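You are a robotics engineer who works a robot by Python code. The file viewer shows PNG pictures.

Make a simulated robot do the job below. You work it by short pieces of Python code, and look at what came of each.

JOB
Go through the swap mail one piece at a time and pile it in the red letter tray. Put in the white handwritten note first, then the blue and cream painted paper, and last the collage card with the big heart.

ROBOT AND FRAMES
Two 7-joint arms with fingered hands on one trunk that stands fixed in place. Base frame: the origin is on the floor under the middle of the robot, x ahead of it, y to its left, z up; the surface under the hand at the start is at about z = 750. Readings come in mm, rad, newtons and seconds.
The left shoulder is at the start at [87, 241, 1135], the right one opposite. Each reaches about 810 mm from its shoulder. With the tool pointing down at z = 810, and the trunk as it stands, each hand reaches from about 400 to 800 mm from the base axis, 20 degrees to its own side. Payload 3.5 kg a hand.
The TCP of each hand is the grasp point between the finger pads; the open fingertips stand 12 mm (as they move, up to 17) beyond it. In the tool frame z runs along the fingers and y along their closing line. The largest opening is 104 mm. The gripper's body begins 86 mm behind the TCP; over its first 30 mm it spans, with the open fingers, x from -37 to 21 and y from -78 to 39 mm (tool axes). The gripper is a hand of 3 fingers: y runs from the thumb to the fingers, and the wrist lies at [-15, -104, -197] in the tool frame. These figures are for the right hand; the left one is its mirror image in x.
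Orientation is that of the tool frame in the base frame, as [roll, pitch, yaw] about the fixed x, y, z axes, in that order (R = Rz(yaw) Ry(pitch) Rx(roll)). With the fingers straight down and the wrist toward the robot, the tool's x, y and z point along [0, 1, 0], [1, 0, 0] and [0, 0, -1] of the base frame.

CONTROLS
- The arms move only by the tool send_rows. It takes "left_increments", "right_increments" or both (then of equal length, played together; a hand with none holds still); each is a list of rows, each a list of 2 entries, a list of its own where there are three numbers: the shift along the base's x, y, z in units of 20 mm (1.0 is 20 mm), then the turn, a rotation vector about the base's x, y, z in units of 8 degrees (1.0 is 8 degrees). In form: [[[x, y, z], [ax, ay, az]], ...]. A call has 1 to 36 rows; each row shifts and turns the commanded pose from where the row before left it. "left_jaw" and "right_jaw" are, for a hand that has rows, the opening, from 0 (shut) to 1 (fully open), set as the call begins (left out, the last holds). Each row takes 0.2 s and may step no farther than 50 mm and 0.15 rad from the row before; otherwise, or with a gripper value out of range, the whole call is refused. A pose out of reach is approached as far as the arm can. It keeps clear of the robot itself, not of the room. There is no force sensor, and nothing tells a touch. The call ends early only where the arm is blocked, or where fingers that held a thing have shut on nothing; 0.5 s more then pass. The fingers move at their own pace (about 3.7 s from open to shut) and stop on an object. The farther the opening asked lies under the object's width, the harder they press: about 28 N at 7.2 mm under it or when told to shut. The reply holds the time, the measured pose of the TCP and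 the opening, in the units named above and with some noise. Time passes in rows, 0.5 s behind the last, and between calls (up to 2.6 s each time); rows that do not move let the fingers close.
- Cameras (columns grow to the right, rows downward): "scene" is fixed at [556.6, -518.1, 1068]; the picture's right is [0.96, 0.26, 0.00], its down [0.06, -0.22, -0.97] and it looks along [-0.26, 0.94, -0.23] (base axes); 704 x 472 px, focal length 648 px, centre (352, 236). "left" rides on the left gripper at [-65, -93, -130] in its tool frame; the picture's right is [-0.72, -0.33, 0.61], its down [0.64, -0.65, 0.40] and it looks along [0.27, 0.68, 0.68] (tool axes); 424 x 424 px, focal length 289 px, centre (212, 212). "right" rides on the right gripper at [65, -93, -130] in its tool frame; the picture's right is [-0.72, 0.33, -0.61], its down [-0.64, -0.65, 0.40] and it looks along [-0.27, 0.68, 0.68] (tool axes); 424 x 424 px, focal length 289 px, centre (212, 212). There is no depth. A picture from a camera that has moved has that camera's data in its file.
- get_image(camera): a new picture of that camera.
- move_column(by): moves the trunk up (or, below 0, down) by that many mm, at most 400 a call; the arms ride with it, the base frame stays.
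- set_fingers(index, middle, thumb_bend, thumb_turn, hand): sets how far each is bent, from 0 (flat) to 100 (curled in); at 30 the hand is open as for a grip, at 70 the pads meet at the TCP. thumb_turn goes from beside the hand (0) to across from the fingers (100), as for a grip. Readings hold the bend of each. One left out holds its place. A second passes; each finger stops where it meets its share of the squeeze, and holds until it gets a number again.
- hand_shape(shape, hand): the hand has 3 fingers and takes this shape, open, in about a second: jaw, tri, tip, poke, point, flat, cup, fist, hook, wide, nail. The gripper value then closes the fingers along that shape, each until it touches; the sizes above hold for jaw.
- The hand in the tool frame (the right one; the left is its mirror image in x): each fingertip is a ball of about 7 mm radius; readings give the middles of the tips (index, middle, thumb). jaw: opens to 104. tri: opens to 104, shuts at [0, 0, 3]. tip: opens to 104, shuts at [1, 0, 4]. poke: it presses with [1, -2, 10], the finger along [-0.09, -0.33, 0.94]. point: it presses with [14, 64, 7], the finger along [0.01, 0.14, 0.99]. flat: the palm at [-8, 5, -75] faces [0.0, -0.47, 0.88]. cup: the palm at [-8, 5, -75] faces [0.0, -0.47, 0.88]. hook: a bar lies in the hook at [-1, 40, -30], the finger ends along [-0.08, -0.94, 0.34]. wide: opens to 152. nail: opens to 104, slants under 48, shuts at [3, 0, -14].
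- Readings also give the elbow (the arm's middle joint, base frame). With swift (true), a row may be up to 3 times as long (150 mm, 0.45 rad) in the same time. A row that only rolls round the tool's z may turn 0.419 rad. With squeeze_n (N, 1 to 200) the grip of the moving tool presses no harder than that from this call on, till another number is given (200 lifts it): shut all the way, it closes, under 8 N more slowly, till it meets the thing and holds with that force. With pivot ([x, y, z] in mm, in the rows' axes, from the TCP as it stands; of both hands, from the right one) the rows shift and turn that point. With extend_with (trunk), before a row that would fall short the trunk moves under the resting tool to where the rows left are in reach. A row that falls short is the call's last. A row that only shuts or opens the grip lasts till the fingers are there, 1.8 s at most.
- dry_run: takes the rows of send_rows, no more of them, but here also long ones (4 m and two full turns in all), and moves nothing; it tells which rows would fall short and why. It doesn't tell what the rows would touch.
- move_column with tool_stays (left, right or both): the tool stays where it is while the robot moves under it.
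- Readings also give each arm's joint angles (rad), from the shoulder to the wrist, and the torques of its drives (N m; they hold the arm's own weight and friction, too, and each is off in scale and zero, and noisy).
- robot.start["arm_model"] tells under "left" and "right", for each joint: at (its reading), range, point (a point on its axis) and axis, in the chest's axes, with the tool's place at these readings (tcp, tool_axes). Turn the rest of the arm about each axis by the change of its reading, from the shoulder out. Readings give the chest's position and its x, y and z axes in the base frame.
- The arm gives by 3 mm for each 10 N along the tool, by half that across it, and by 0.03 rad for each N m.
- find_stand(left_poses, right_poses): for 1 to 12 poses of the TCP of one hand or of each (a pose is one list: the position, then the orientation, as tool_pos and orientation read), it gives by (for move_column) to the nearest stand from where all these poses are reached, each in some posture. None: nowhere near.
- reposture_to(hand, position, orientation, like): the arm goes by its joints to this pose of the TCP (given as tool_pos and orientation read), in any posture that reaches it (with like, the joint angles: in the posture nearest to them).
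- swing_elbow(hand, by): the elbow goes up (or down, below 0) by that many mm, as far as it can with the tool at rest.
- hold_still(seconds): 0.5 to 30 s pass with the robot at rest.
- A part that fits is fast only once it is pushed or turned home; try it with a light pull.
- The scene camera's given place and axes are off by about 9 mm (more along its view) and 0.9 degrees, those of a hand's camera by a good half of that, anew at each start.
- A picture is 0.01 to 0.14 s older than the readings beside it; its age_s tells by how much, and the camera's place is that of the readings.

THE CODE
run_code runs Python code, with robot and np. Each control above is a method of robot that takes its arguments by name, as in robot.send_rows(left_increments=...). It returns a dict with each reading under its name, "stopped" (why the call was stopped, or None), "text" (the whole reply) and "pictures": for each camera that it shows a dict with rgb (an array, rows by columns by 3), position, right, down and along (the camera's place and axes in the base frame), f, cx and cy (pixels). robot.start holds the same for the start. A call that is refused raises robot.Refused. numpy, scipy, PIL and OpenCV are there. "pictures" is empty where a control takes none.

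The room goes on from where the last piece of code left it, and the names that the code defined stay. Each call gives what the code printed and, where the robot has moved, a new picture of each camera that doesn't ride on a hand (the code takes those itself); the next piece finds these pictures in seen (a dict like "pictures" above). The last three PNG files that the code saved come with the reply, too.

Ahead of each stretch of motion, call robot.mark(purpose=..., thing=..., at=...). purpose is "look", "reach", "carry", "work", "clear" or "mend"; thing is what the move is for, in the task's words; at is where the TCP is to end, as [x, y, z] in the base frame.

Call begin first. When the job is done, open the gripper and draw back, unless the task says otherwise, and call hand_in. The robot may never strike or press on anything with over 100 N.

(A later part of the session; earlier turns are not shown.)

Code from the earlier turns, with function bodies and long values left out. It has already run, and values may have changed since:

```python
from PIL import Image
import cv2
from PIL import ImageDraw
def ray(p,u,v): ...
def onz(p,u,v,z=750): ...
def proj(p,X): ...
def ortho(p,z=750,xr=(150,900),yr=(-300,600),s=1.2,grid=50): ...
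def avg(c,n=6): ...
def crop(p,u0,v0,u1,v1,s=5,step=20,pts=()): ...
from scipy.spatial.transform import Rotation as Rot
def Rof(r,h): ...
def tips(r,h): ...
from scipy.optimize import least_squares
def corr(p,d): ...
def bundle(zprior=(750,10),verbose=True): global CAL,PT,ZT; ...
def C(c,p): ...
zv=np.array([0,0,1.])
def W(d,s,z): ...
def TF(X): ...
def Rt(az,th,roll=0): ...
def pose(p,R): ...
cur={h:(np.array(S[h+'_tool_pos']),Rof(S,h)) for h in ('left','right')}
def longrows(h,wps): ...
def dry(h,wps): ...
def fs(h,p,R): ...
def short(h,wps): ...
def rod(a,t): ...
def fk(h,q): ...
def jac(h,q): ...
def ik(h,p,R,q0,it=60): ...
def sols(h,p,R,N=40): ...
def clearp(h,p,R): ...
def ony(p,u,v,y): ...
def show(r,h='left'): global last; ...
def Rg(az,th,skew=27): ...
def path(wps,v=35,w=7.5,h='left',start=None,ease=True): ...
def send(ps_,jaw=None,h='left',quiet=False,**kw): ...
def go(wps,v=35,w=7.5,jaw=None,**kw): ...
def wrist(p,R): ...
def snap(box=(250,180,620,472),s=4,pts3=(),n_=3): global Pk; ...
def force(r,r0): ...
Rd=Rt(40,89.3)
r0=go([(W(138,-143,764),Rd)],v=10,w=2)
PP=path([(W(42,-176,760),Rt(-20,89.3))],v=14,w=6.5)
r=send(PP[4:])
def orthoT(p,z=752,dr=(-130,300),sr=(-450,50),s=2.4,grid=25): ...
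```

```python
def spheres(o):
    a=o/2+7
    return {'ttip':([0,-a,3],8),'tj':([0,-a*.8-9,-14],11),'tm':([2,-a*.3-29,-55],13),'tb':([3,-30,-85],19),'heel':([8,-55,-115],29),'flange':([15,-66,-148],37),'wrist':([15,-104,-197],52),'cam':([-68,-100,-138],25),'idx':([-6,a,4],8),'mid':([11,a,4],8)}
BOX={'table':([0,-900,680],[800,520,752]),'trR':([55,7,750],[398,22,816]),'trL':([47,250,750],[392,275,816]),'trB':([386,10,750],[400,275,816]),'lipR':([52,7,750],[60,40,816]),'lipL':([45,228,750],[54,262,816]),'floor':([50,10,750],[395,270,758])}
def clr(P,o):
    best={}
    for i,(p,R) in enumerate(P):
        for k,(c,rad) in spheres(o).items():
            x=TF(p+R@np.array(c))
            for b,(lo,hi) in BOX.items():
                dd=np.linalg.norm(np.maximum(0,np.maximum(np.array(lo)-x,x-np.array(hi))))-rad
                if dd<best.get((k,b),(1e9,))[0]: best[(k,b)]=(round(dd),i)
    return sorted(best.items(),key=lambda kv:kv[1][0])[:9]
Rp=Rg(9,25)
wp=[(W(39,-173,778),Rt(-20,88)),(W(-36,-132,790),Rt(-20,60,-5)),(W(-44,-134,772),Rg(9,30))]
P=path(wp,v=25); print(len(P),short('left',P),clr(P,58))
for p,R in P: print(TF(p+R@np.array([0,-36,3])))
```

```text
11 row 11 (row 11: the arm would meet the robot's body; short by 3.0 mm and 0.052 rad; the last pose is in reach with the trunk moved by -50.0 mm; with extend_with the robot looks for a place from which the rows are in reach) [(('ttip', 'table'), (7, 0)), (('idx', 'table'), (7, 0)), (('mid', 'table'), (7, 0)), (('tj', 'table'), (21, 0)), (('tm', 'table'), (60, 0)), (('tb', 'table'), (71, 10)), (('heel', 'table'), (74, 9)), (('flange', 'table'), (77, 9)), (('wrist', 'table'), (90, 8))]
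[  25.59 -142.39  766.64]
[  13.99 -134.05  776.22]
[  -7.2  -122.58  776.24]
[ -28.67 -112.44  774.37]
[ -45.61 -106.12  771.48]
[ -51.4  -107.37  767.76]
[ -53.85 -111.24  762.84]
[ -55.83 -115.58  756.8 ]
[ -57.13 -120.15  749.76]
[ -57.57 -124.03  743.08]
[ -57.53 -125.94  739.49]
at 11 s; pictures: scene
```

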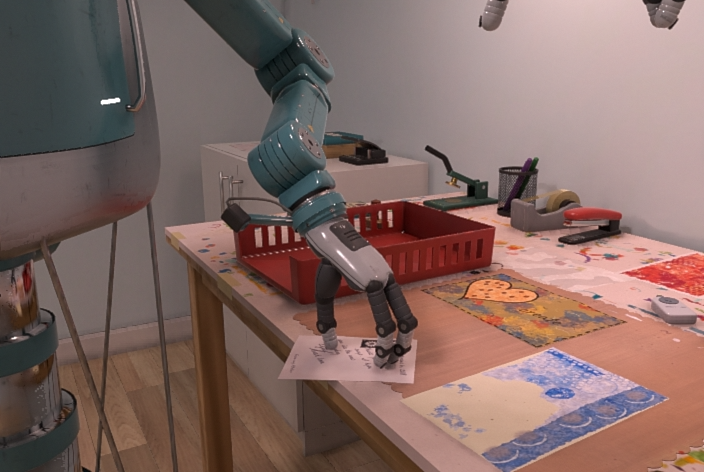

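```python
Rp=Rg(9,25,33)
wp=[(W(39,-173,778),Rt(-21,88)),(W(-26,-136,788),Rt(-24,62,-6)),(W(-33,-142,770),Rg(9,28,33))]
P=path(wp,v=25); s=short('left',P+[(W(-24,-165,764),Rp)]); print(len(P),s,clr(P+[(W(-24,-165,764),Rp)],58))
if s=='OK':
    robot.mark(purpose='reach',thing='white handwritten note',at=W(-24,-165,764).tolist())
    r=send(P,jaw=0.55)
    snap(box=(130,200,500,472),pts3=[W(-52,-175,752),W(-24,-165,752),W(0,-165,752)])
```

```text
12 OK [(('ttip', 'table'), (6, 0)), (('idx', 'table'), (6, 0)), (('mid', 'table'), (6, 0)), (('tj', 'table'), (20, 0)), (('tm', 'table'), (39, 12)), (('tb', 'table'), (40, 12)), (('flange', 'table'), (40, 12)), (('heel', 'table'), (41, 12)), (('wrist', 'table'), (53, 12))]
t 13.7 stopped None []
 tcp [293.0, 94.0, 771.6] TF [ -31.92 -139.52  771.6 ] cmd [ -33. -142.  770.] rot err [-0.13 -0.26  0.06]
 open 57.2 [48.0, 48.0, 47.0, 100.0] [[-6.2, 35.0, 4.3], [11.2, 35.5, 3.9], [0.0, -37.2, 3.6]] tipsTF [[-22.9, -155.2, 802.5], [-7.5, -148.0, 798.6], [-45.0, -132.6, 737.3]]
 q [0.122, 0.461, -1.496, 1.208, -1.953, -1.447, 2.735] tau [1.15, 1.98, 0.8, 3.58, -0.46, -0.65, 0.02] elbow [65.2, 347.4, 975.1] [-15.29 200.81 975.1 ] chest [  31.4    0.7 1260.1]
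at 14 s; pictures: scene, a.png, b.png
```

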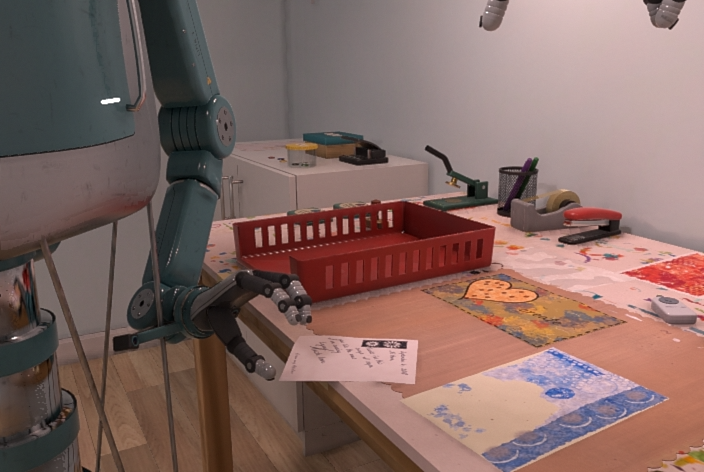

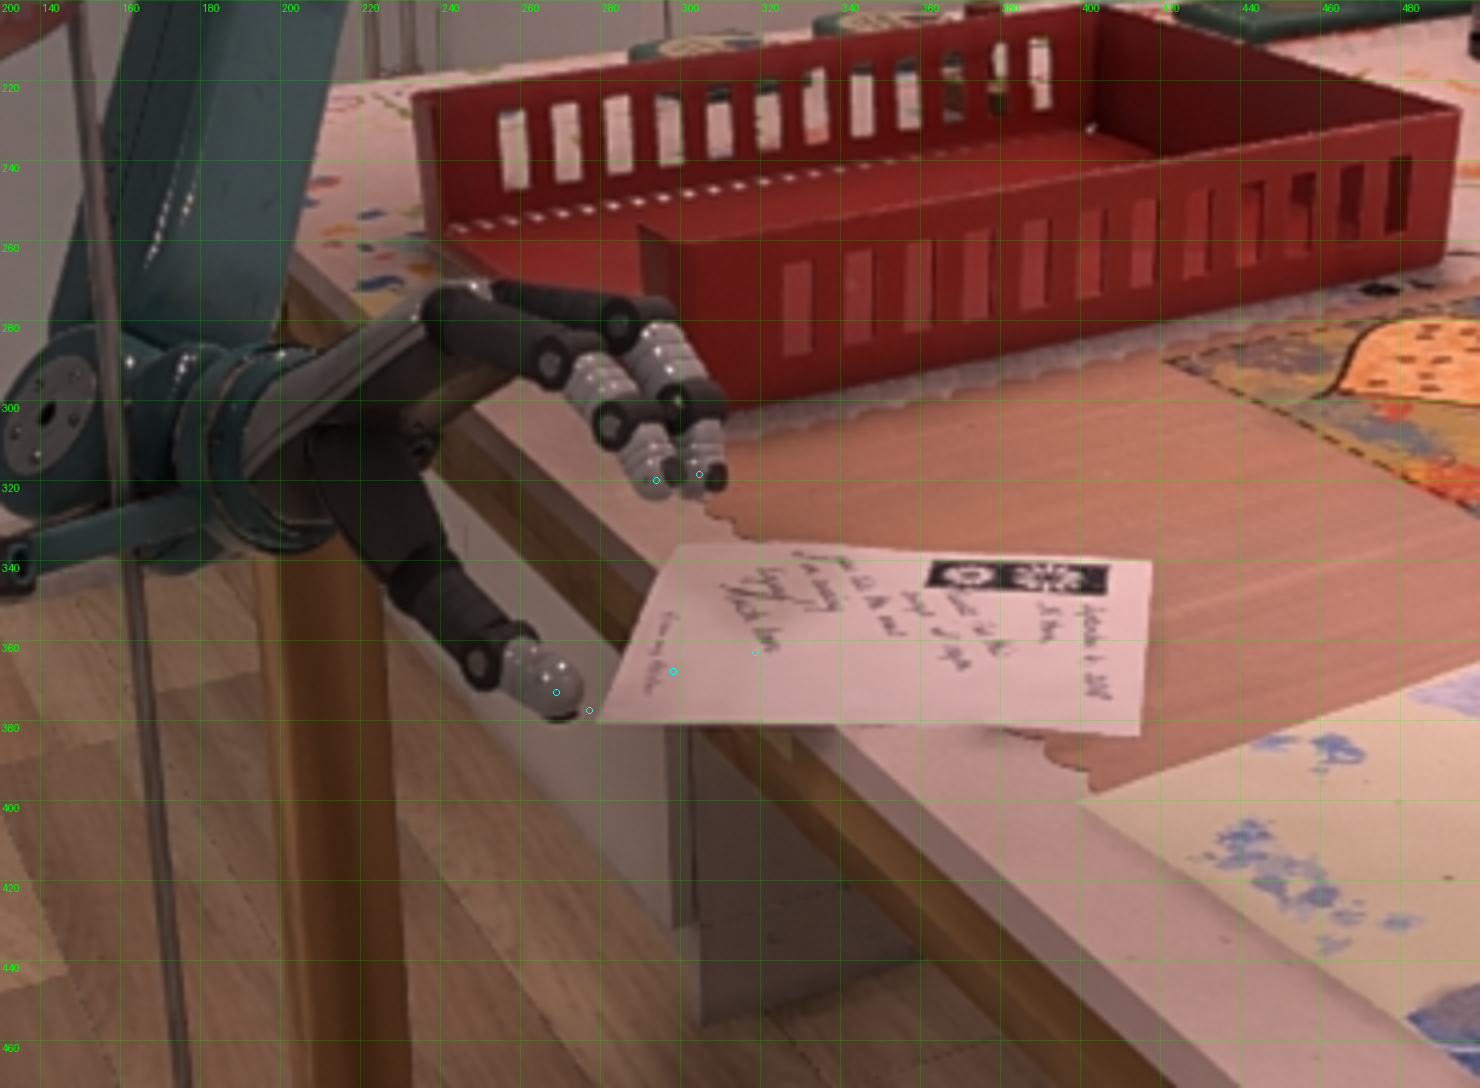

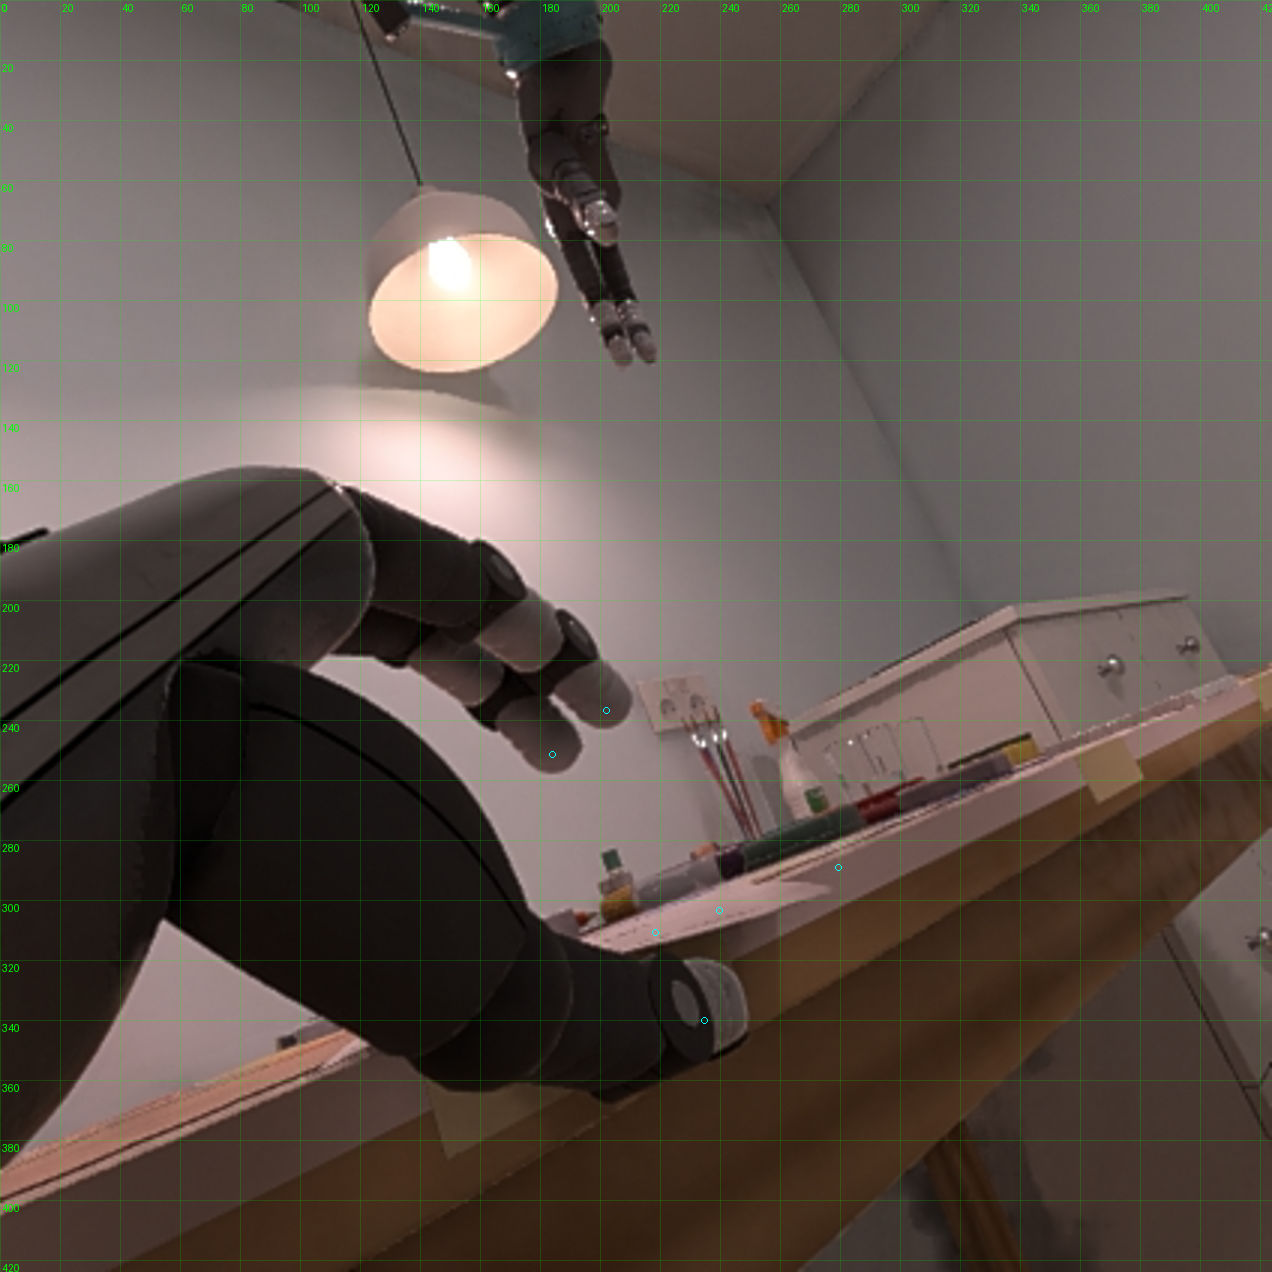

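```python
P=path([(W(-24,-164,760),Rp)],v=14)
r=send(P+[P[-1]],jaw=0.0,squeeze_n=8)
snap(box=(130,200,500,472))
```

```text
t 15.1 stopped None []
 tcp [315.0, 83.3, 761.4] TF [ -23.82 -162.61  761.4 ] cmd [ -24. -164.  760.] rot err [-0.13 -0.52  0.07]
 open 18.8 [63.0, 63.0, 61.0, 100.0] [[-6.1, 16.2, 4.0], [11.0, 15.8, 4.0], [0.3, -18.7, 2.5]] tipsTF [[-22.6, -172.4, 776.2], [-7.5, -165.6, 771.9], [-29.1, -160.2, 743.5]]
 q [0.166, 0.361, -1.492, 1.023, -1.977, -1.485, 2.806] tau [1.79, 1.08, 0.7, 3.16, -0.44, -0.73, 0.01] elbow [76.1, 318.1, 964.7] [-28.18 172.33 964.7 ] chest [  31.3    0.7 1260.1]
at 17 s; pictures: scene, a.png, b.png
```

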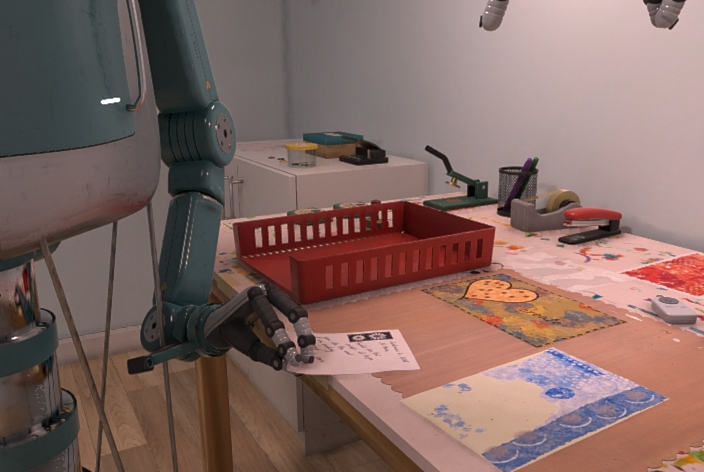

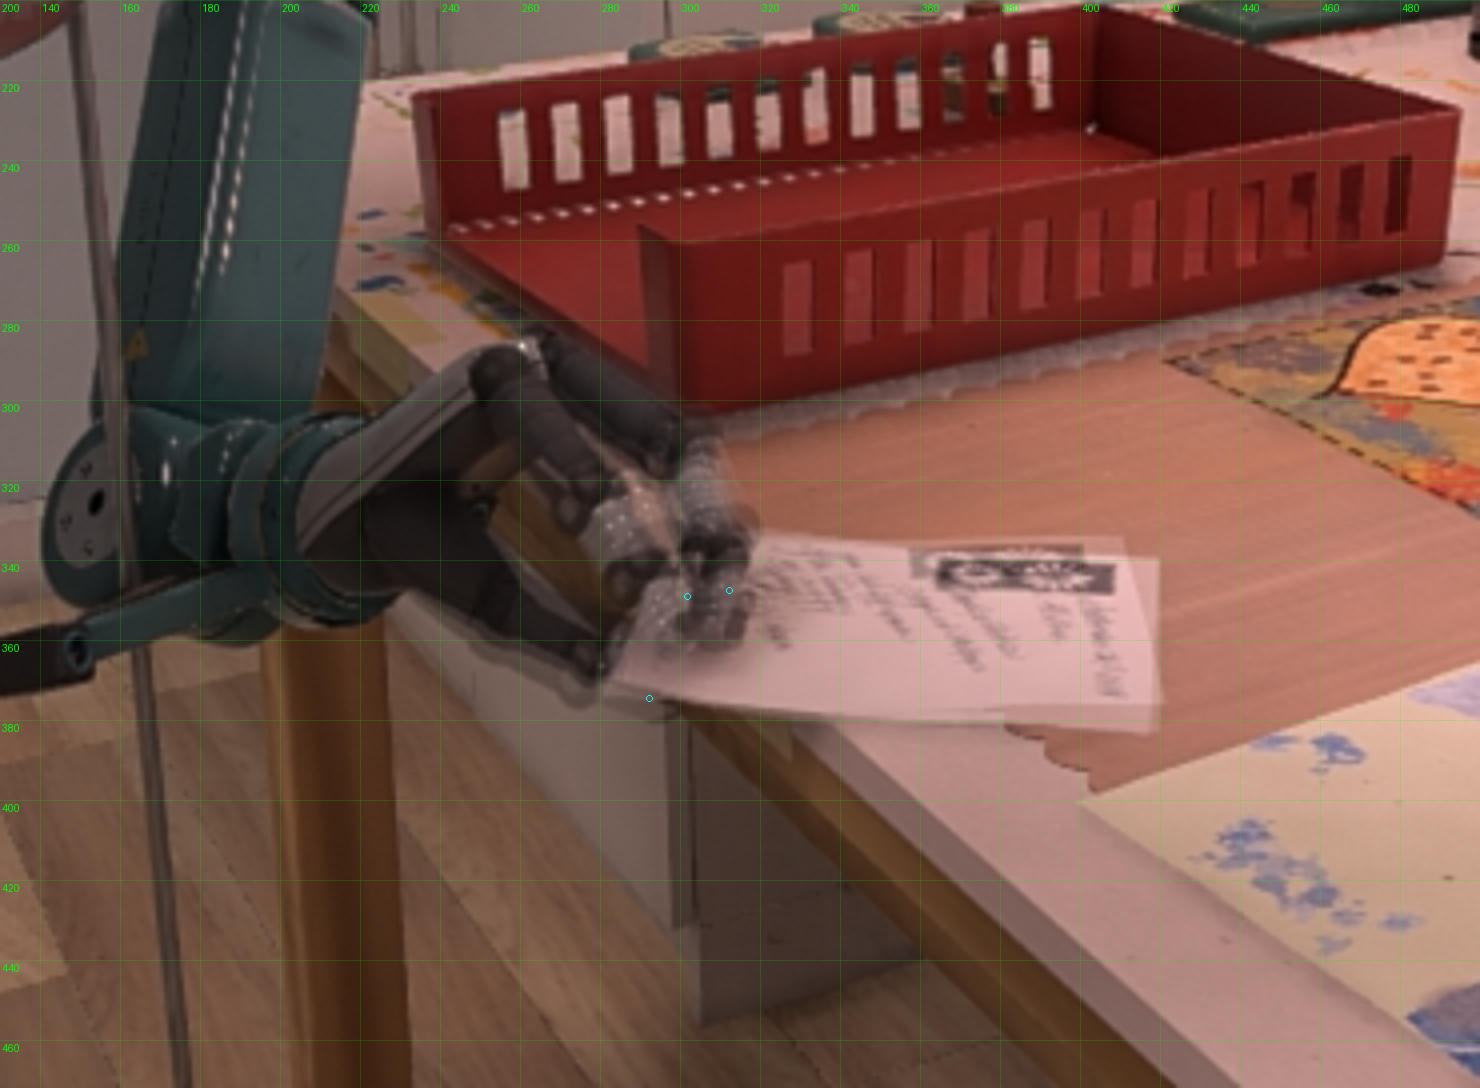

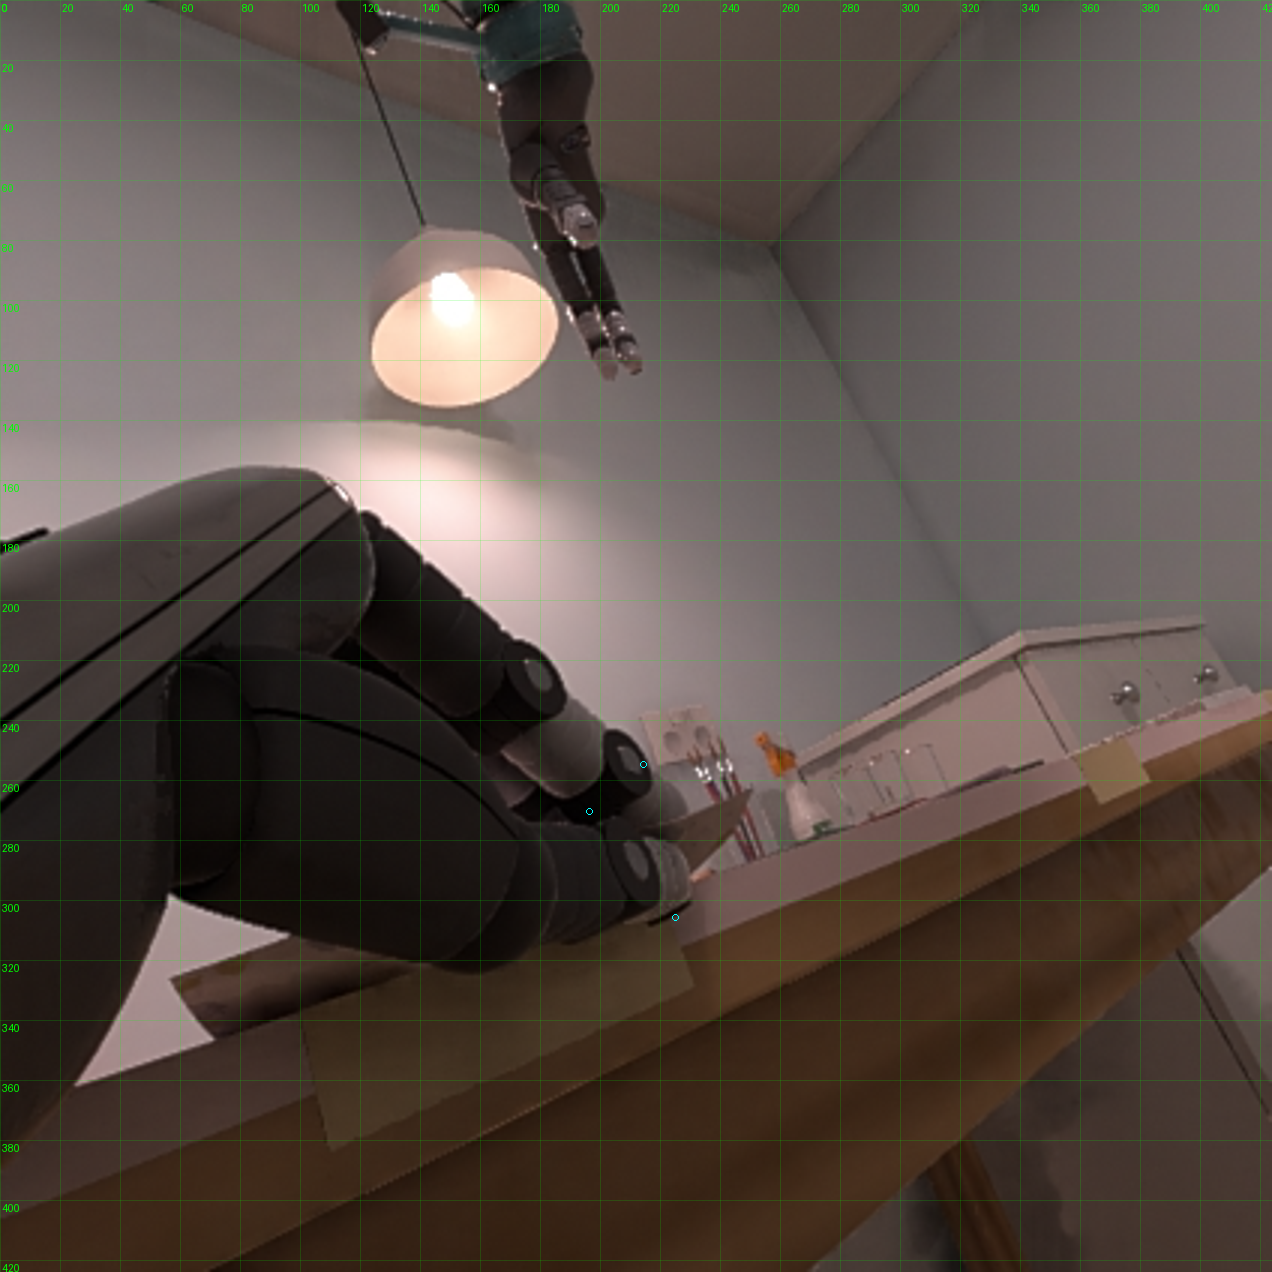

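```python
wp=[(W(-16,-160,805),Rg(9,26,33)),(W(45,-125,890),Rg(17,28,33))]
P=path(wp,v=30); P2_=path([(W(105,20,895),Rg(33,30,33)),(W(135,110,850),Rg(42,33,33))],start=P[-1])
s=short('left',P+P2_); print(len(P),s,clr(P+P2_,0))
if s=='OK':
    robot.mark(purpose='carry',thing='white handwritten note',at=W(135,110,780).tolist())
    r=send(P)
    snap(box=(160,110,530,400))
```

```text
7 OK [(('mid', 'table'), (16, 0)), (('ttip', 'table'), (19, 0)), (('tj', 'table'), (23, 0)), (('flange', 'lipL'), (23, 16)), (('idx', 'table'), (28, 0)), (('heel', 'lipL'), (30, 16)), (('flange', 'trL'), (34, 16)), (('tm', 'table'), (36, 0)), (('flange', 'table'), (40, 0))]
t 18.4 stopped None []
 tcp [338.1, 158.6, 890.8] TF [  45.59 -125.4   890.8 ] cmd [  45. -125.  890.] rot err [ 0.18 -0.4  -0.02]
 open 0.0 [70.0, 71.0, 70.0, 100.0] [[-7.3, 0.7, 3.0], [9.7, 2.1, 2.6], [0.3, -9.4, 3.9]] tipsTF [[41.1, -131.8, 892.1], [55.4, -123.0, 889.2], [43.6, -126.4, 880.9]]
 q [0.136, 0.82, -1.393, 1.861, -1.763, -1.351, 2.428] tau [2.61, 3.68, 1.45, 4.18, -0.82, -0.64, 0.1] elbow [66.9, 442.8, 1034.7] [  53.08  267.37 1034.7 ] chest [  31.8   -0.  1259.6]
at 19 s; pictures: scene, a.png, b.png
```

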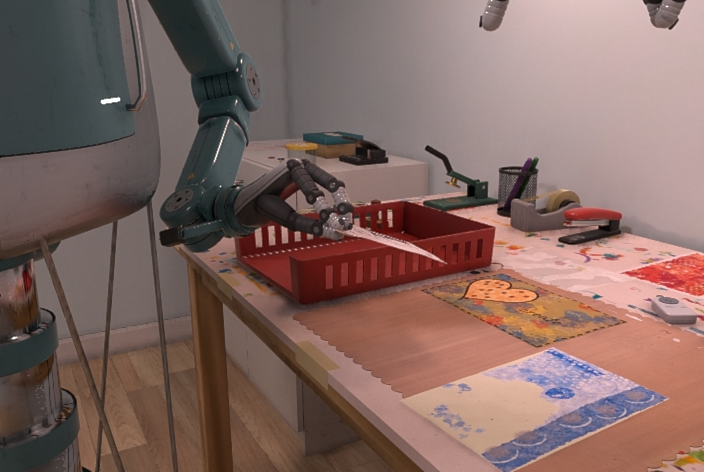

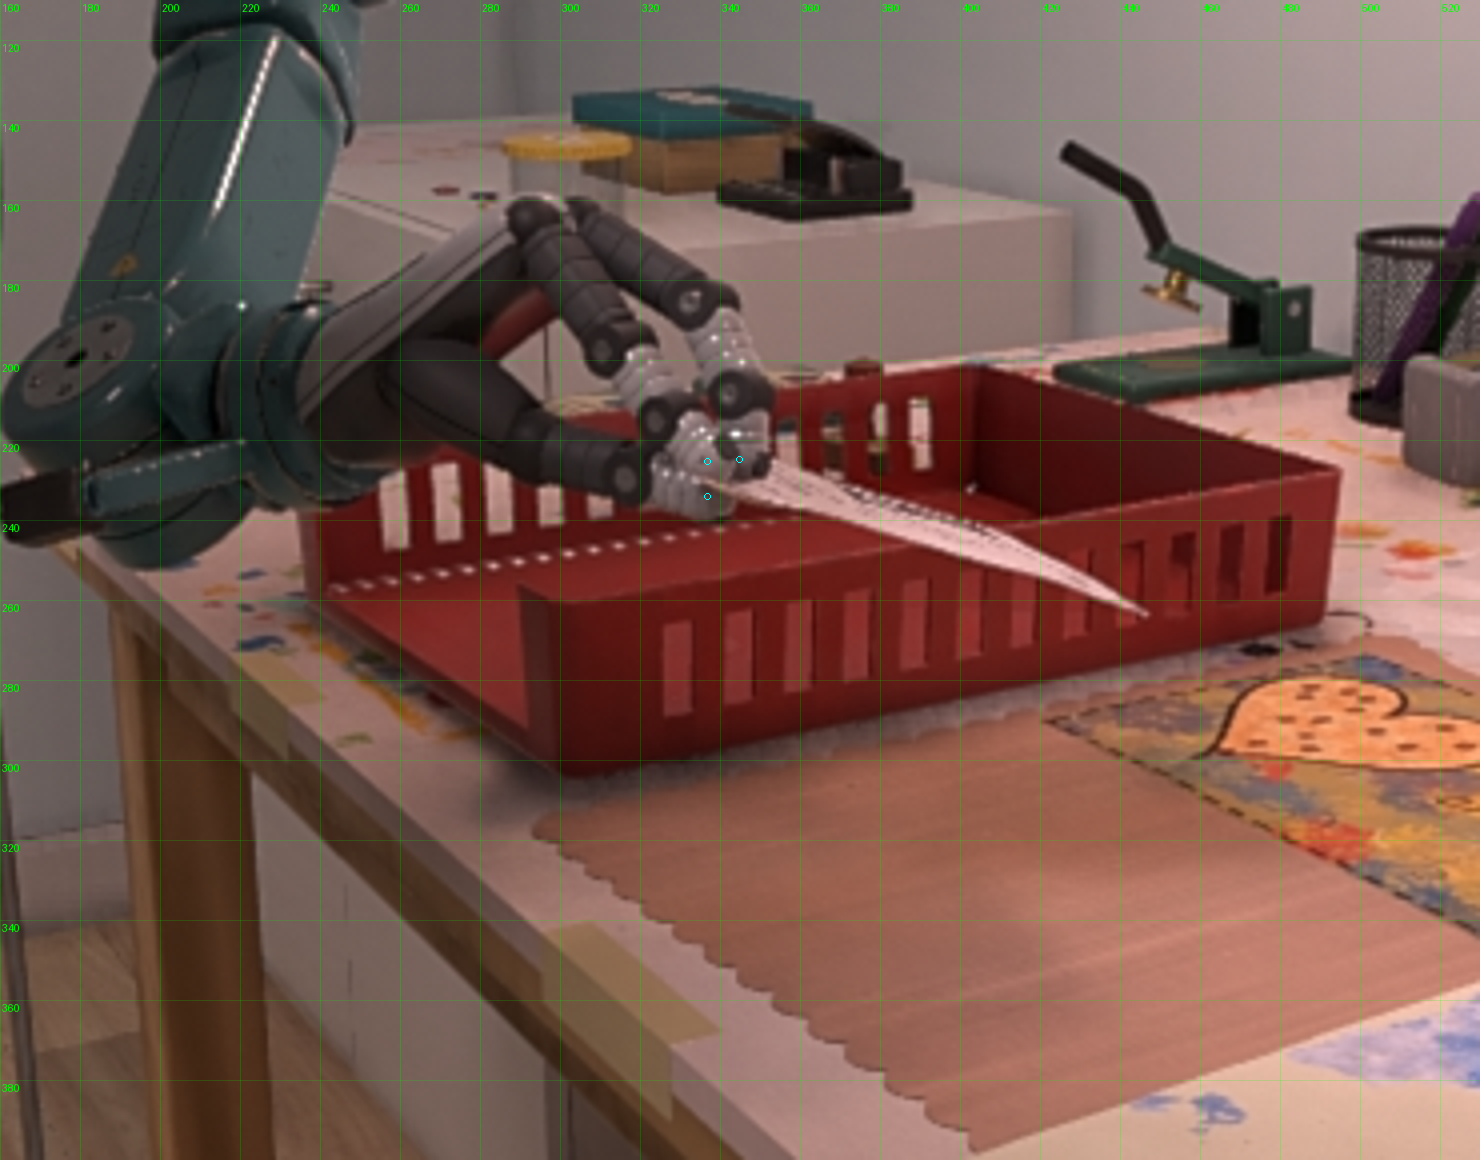

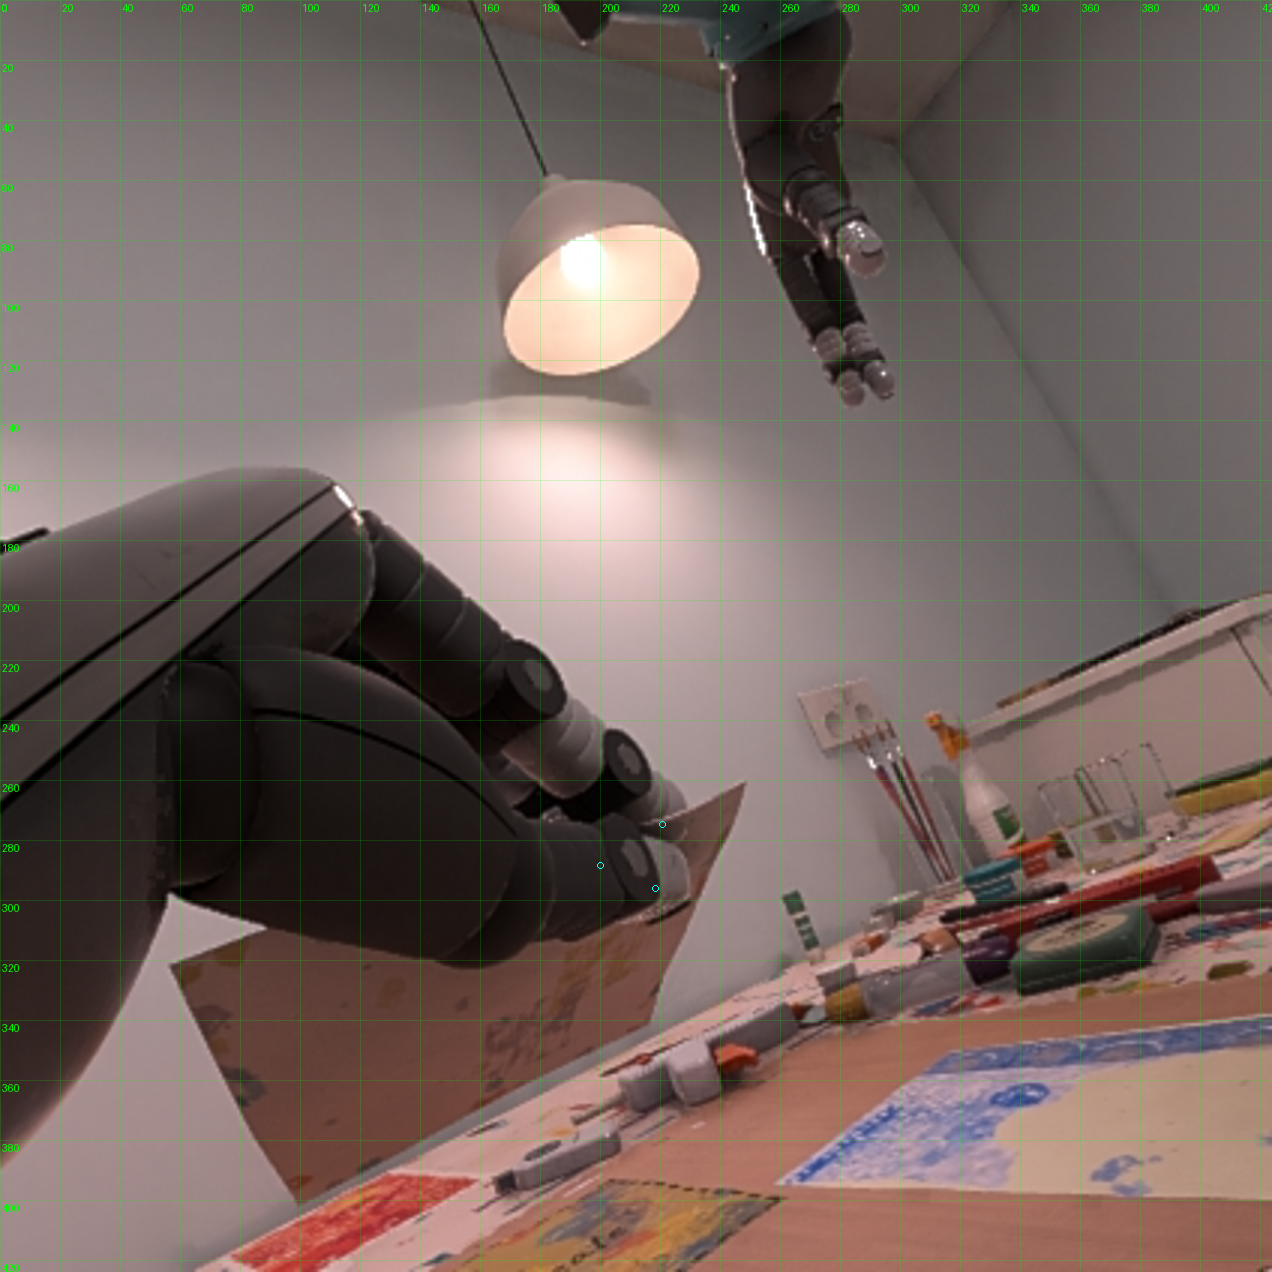

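```python
def fitsheet(Lw,ol,os_,c0,R0):
    L,w=Lw; loc={'NL':(-L/2,w/2),'NR':(-L/2,-w/2),'FL':(L/2,w/2),'FR':(L/2,-w/2)}
    pl=C('left',Pk['left']); ps=C('scene',Pk['scene'])
    def cs(x): 
        R=Rot.from_rotvec(x[3:]).as_matrix()@R0
        return {k:x[:3]+R[:,2]*a+R[:,0]*b for k,(a,b) in loc.items()}
    def res(x):
        c=cs(x); return np.concatenate([proj(pl,c[k])[0]-ol[k] for k in ol]+[proj(ps,c[k])[0]-os_[k] for k in os_])
    so=least_squares(res,np.r_[c0,0,0,0]); print('res',so.fun); c=cs(so.x)
    p,R=cur['left']; return {k:R.T@(v-p) for k,v in c.items()}
def where(sh,p,R): return {k:TF(p+R@v).round() for k,v in sh.items()}
sh=fitsheet((140,108),dict(NR=(248.7,260.7),NL=(56.7,322),FL=(99.3,401.7),FR=(216.7,341)),dict(FR=(447.5,263.8),NR=(336,230.5)),W(100,-125,865),Rt(20,28))
print(sh,where(sh,*cur['left']))
for d,s_,z,az,th in [(125,105,782,40,35),(125,105,782,40,42),(125,105,782,45,42),(115,105,778,42,42),(115,105,778,42,48)]:
    p,R=W(d,s_,z),Rg(az,th,33); print(d,s_,z,az,th,where(sh,p,R),'\n  ',clr([(p,R)],20)[:6],short('left',[(W(105,20,895),Rg(33,30,33)),(p+zv*60,R),(p,R)]))
```

```text
res [-0.2  -1.44  1.46  2.24 -0.62 -3.44 -0.77  3.71 -1.27  1.11 -0.35 -3.23]
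{'NL': array([ 48.3 ,  -9.33, -66.32]), 'NR': array([-24.89,   3.64,  12.03]), 'FL': array([151.18,   1.27,  28.03]), 'FR': array([ 77.99,  14.24, 106.38])} {'NL': array([ 54., -43., 896.]), 'NR': array([  31., -149.,  895.]), 'FL': array([180., -70., 841.]), 'FR': array([ 157., -176.,  841.])}
125 105 782 40 35 {'NL': array([102., 184., 791.]), 'NR': array([122.,  78., 787.]), 'FL': array([221., 209., 722.]), 'FR': array([241., 103., 718.])} 
   [(('ttip', 'floor'), (1, 0)), (('tj', 'floor'), (1, 0)), (('flange', 'table'), (5, 0)), (('ttip', 'table'), (7, 0)), (('tj', 'table'), (7, 0)), (('tm', 'floor'), (9, 0))] OK
125 105 782 40 42 {'NL': array([103., 184., 795.]), 'NR': array([123.,  78., 787.]), 'FL': array([213., 210., 712.]), 'FR': array([233., 104., 704.])} 
   [(('ttip', 'floor'), (2, 0)), (('tj', 'floor'), (4, 0)), (('ttip', 'table'), (8, 0)), (('flange', 'lipL'), (9, 0)), (('tj', 'table'), (10, 0)), (('tm', 'floor'), (16, 0))] OK
125 105 782 45 42 {'NL': array([ 97., 182., 795.]), 'NR': array([125.,  78., 787.]), 'FL': array([204., 217., 712.]), 'FR': array([232., 113., 704.])} 
   [(('ttip', 'floor'), (2, 0)), (('tj', 'floor'), (4, 0)), (('ttip', 'table'), (8, 0)), (('tj', 'table'), (10, 0)), (('tm', 'floor'), (16, 0)), (('tm', 'table'), (22, 0))] OK
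115 105 778 42 42 {'NL': array([ 91., 183., 791.]), 'NR': array([114.,  78., 783.]), 'FL': array([200., 213., 708.]), 'FR': array([223., 107., 700.])} 
   [(('ttip', 'floor'), (-2, 0)), (('tj', 'floor'), (0, 0)), (('ttip', 'table'), (4, 0)), (('tj', 'table'), (6, 0)), (('tm', 'floor'), (12, 0)), (('tm', 'table'), (18, 0))] OK
115 105 778 42 48 {'NL': array([ 92., 183., 794.]), 'NR': array([114.,  78., 783.]), 'FL': array([192., 213., 700.]), 'FR': array([214., 108., 690.])} 
   [(('ttip', 'floor'), (-1, 0)), (('tj', 'floor'), (3, 0)), (('ttip', 'table'), (5, 0)), (('tj', 'table'), (9, 0)), (('mid', 'floor'), (16, 0)), (('tm', 'floor'), (18, 0))] OK
at 19 s; pictures: scene
```

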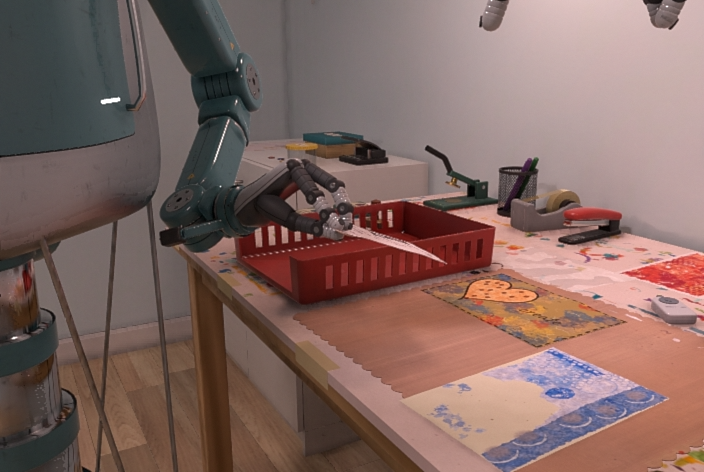

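```python
wp=[(W(105,0,900),Rg(30,32,33)),(W(134,94,885),Rg(41,38,33)),(W(135,105,834),Rg(42,42,33)),(W(120,104,787),Rg(42,43,33))]
P=path(wp,v=32); s=short('left',P); print(len(P),s,clr(P,0))
for p,R in P: print(where(sh,p,R))
if s=='OK':
    robot.mark(purpose='carry',thing='white handwritten note',at=P[-1][0].tolist())
    r=send(P)
    snap(box=(150,120,520,340))
```

```text
13 OK [(('ttip', 'floor'), (14, 12)), (('tj', 'floor'), (15, 12)), (('flange', 'lipL'), (15, 11)), (('ttip', 'table'), (20, 12)), (('mid', 'floor'), (20, 12)), (('tj', 'table'), (21, 12)), (('tm', 'floor'), (24, 12)), (('heel', 'lipL'), (24, 11)), (('idx', 'floor'), (26, 12))]
{'NL': array([ 59., -32., 898.]), 'NR': array([  38., -138.,  897.]), 'FL': array([185., -57., 843.]), 'FR': array([ 164., -163.,  843.])}
{'NL': array([ 67., -10., 902.]), 'NR': array([  50., -117.,  901.]), 'FL': array([194., -30., 846.]), 'FR': array([ 177., -137.,  845.])}
{'NL': array([ 77.,  16., 905.]), 'NR': array([ 65., -91., 903.]), 'FL': array([204.,   3., 847.]), 'FR': array([ 192., -105.,  846.])}
{'NL': array([ 85.,  43., 906.]), 'NR': array([ 79., -65., 904.]), 'FL': array([212.,  36., 847.]), 'FR': array([205., -72., 845.])}
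{'NL': array([ 93.,  70., 907.]), 'NR': array([ 92., -38., 905.]), 'FL': array([218.,  70., 846.]), 'FR': array([217., -38., 843.])}
{'NL': array([ 99.,  97., 908.]), 'NR': array([104., -11., 905.]), 'FL': array([223., 104., 844.]), 'FR': array([228.,  -3., 840.])}
{'NL': array([104., 124., 906.]), 'NR': array([115.,  17., 902.]), 'FL': array([226., 139., 839.]), 'FR': array([237.,  32., 835.])}
{'NL': array([108., 151., 902.]), 'NR': array([125.,  45., 898.]), 'FL': array([227., 173., 832.]), 'FR': array([244.,  67., 828.])}
{'NL': array([110., 175., 891.]), 'NR': array([132.,  69., 885.]), 'FL': array([224., 203., 815.]), 'FR': array([246.,  97., 809.])}
{'NL': array([111., 181., 864.]), 'NR': array([134.,  75., 856.]), 'FL': array([222., 210., 783.]), 'FR': array([245., 105., 775.])}
{'NL': array([109., 184., 835.]), 'NR': array([131.,  79., 827.]), 'FL': array([217., 214., 752.]), 'FR': array([240., 108., 744.])}
{'NL': array([101., 183., 811.]), 'NR': array([124.,  78., 803.]), 'FL': array([209., 213., 727.]), 'FR': array([232., 108., 719.])}
{'NL': array([ 96., 182., 800.]), 'NR': array([119.,  77., 792.]), 'FL': array([204., 212., 716.]), 'FR': array([226., 106., 708.])}
t 21.6 stopped None []
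 tcp [228.7, 374.4, 788.5] TF [119.83 104.88 788.5 ] cmd [120. 104. 787.] rot err [ 0.32 -0.38  0.16]
 open 0.0 [70.0, 71.0, 70.0, 100.0] [[-7.3, 0.7, 3.0], [9.7, 2.1, 2.6], [0.9, -9.4, 3.4]] tipsTF [[118.9, 97.2, 790.0], [127.0, 111.3, 785.0], [115.9, 104.0, 779.3]]
 q [-0.159, 0.956, -1.351, 1.566, -1.471, -1.707, 2.943] tau [-0.87, 6.74, 0.21, 2.05, -0.46, -0.68, 0.1] elbow [6.9, 470.3, 1065.7] [  29.83  329.14 1065.7 ] chest [  32.4   -0.5 1258.7]
at 22 s; pictures: scene, a.png, b.png
```

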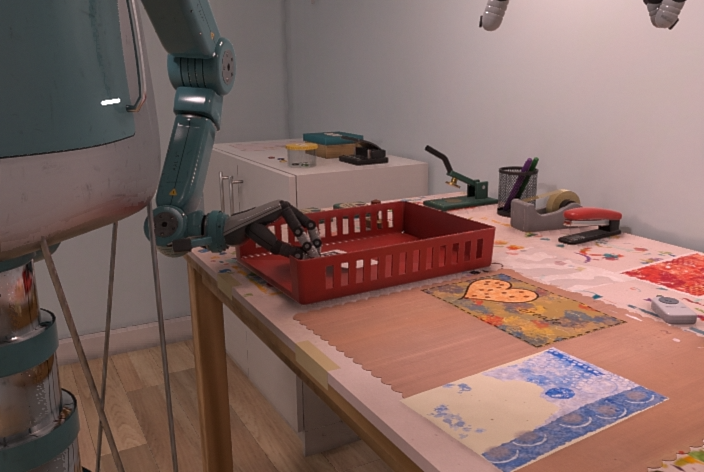

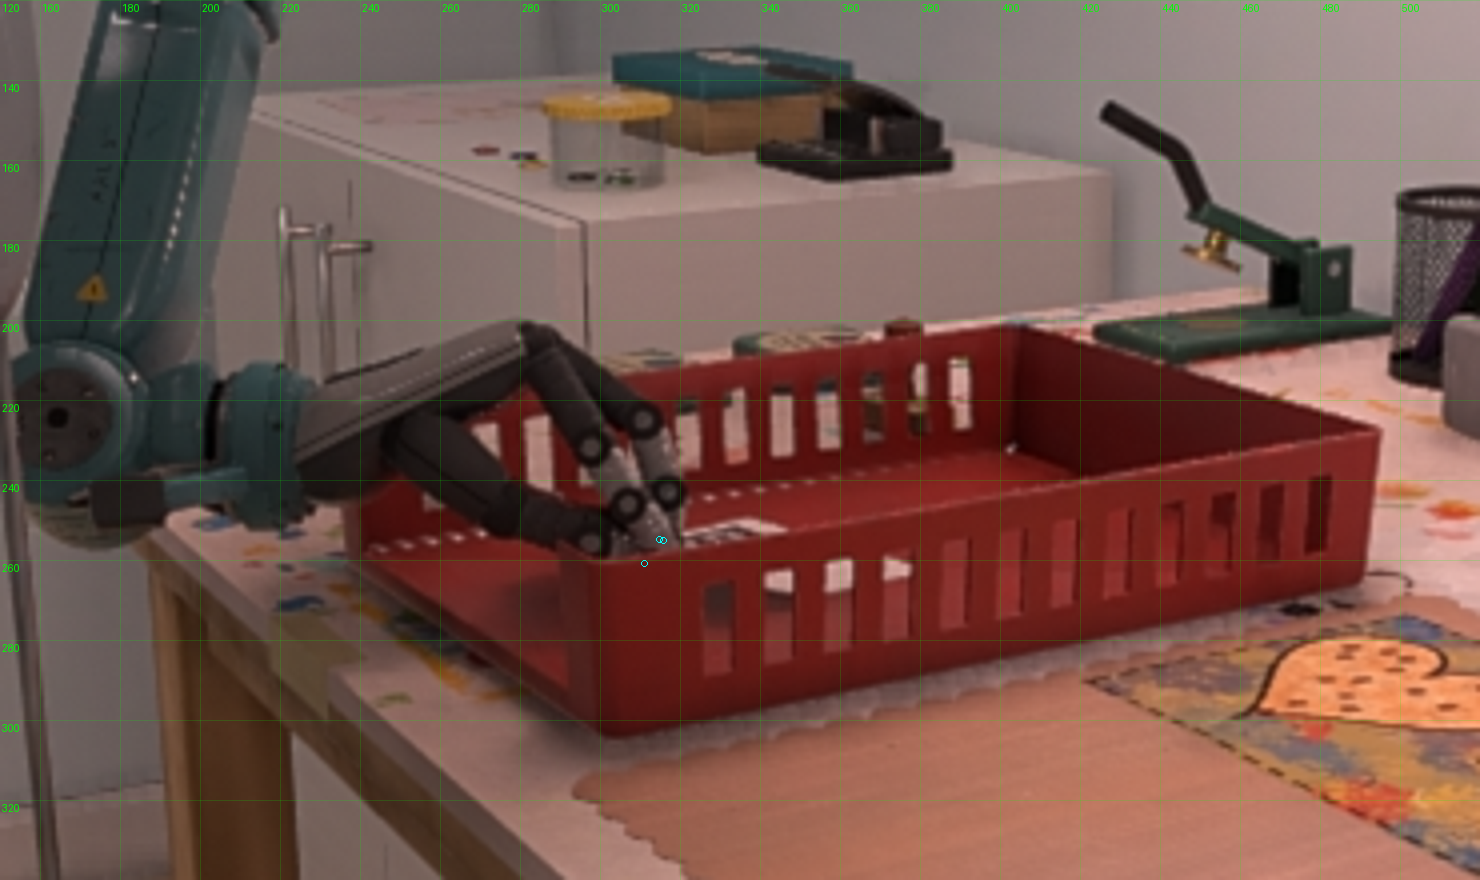

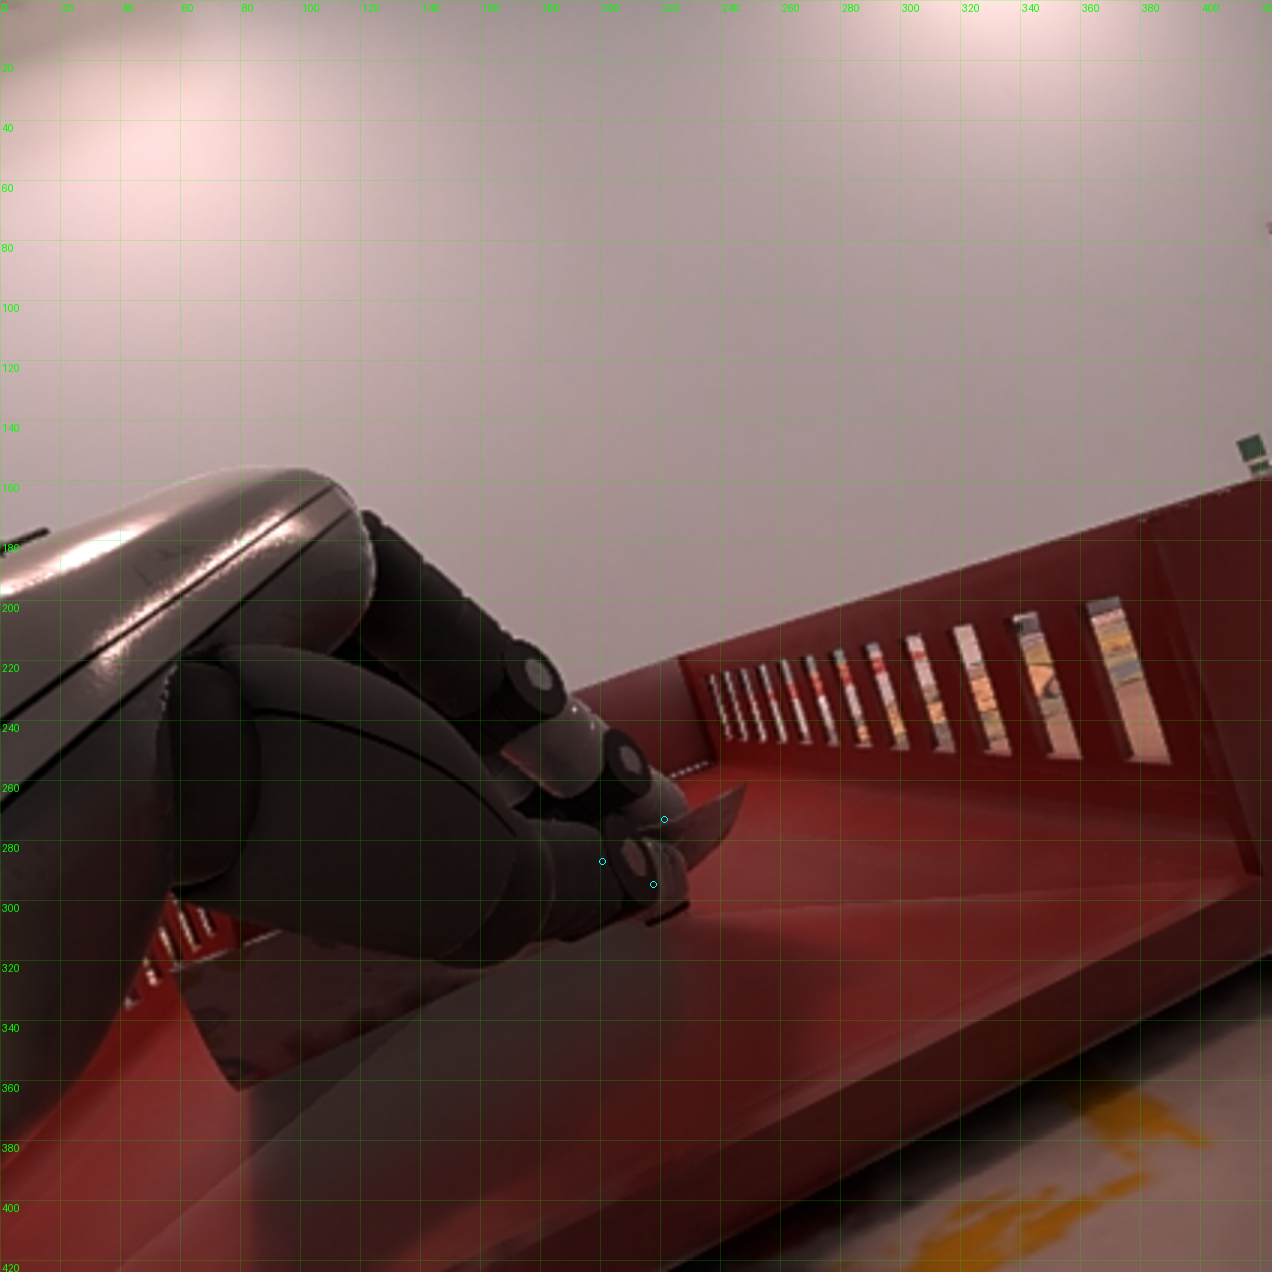

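```python
BOX['sill']=([46,10,750],[60,260,765])
R_=cur['left'][1]
P=[(W(120,104,788),R_)]*1+path([(W(98,104,793),R_)],v=12)
print(short('left',P),clr(P,28))
robot.mark(purpose='clear',thing='white handwritten note',at=P[-1][0].tolist())
r=send([cur['left']]*2+P,jaw=0.27)
snap(box=(150,120,520,340),n_=1)
```

```text
OK [(('ttip', 'floor'), (5, 1)), (('tj', 'floor'), (8, 0)), (('tj', 'sill'), (10, 4)), (('ttip', 'table'), (11, 1)), (('tj', 'table'), (14, 0)), (('tm', 'sill'), (15, 1)), (('flange', 'lipL'), (19, 0)), (('ttip', 'sill'), (20, 4)), (('tm', 'floor'), (22, 1))]
t 24.1 stopped None []
 tcp [213.4, 358.0, 793.6] TF [ 97.42 104.01 793.6 ] cmd [ 98. 104. 793.] rot err [ 0.35 -0.26  0.17]
 open 27.2 [59.0, 59.0, 60.0, 100.0] [[-6.0, 20.9, 3.5], [11.2, 21.6, 4.4], [-0.3, -22.1, 2.7]] tipsTF [[111.0, 96.4, 809.2], [119.5, 110.0, 802.9], [83.9, 102.9, 775.9]]
 q [-0.19, 0.942, -1.363, 1.606, -1.497, -1.745, 2.896] tau [-1.52, 6.74, -0.09, 2.35, -0.6, -0.83, 0.01] elbow [3.4, 466.7, 1060.5] [  24.81  329.05 1060.5 ] chest [  32.4   -0.5 1258.7]
at 24 s; pictures: scene, a.png, b.png
```

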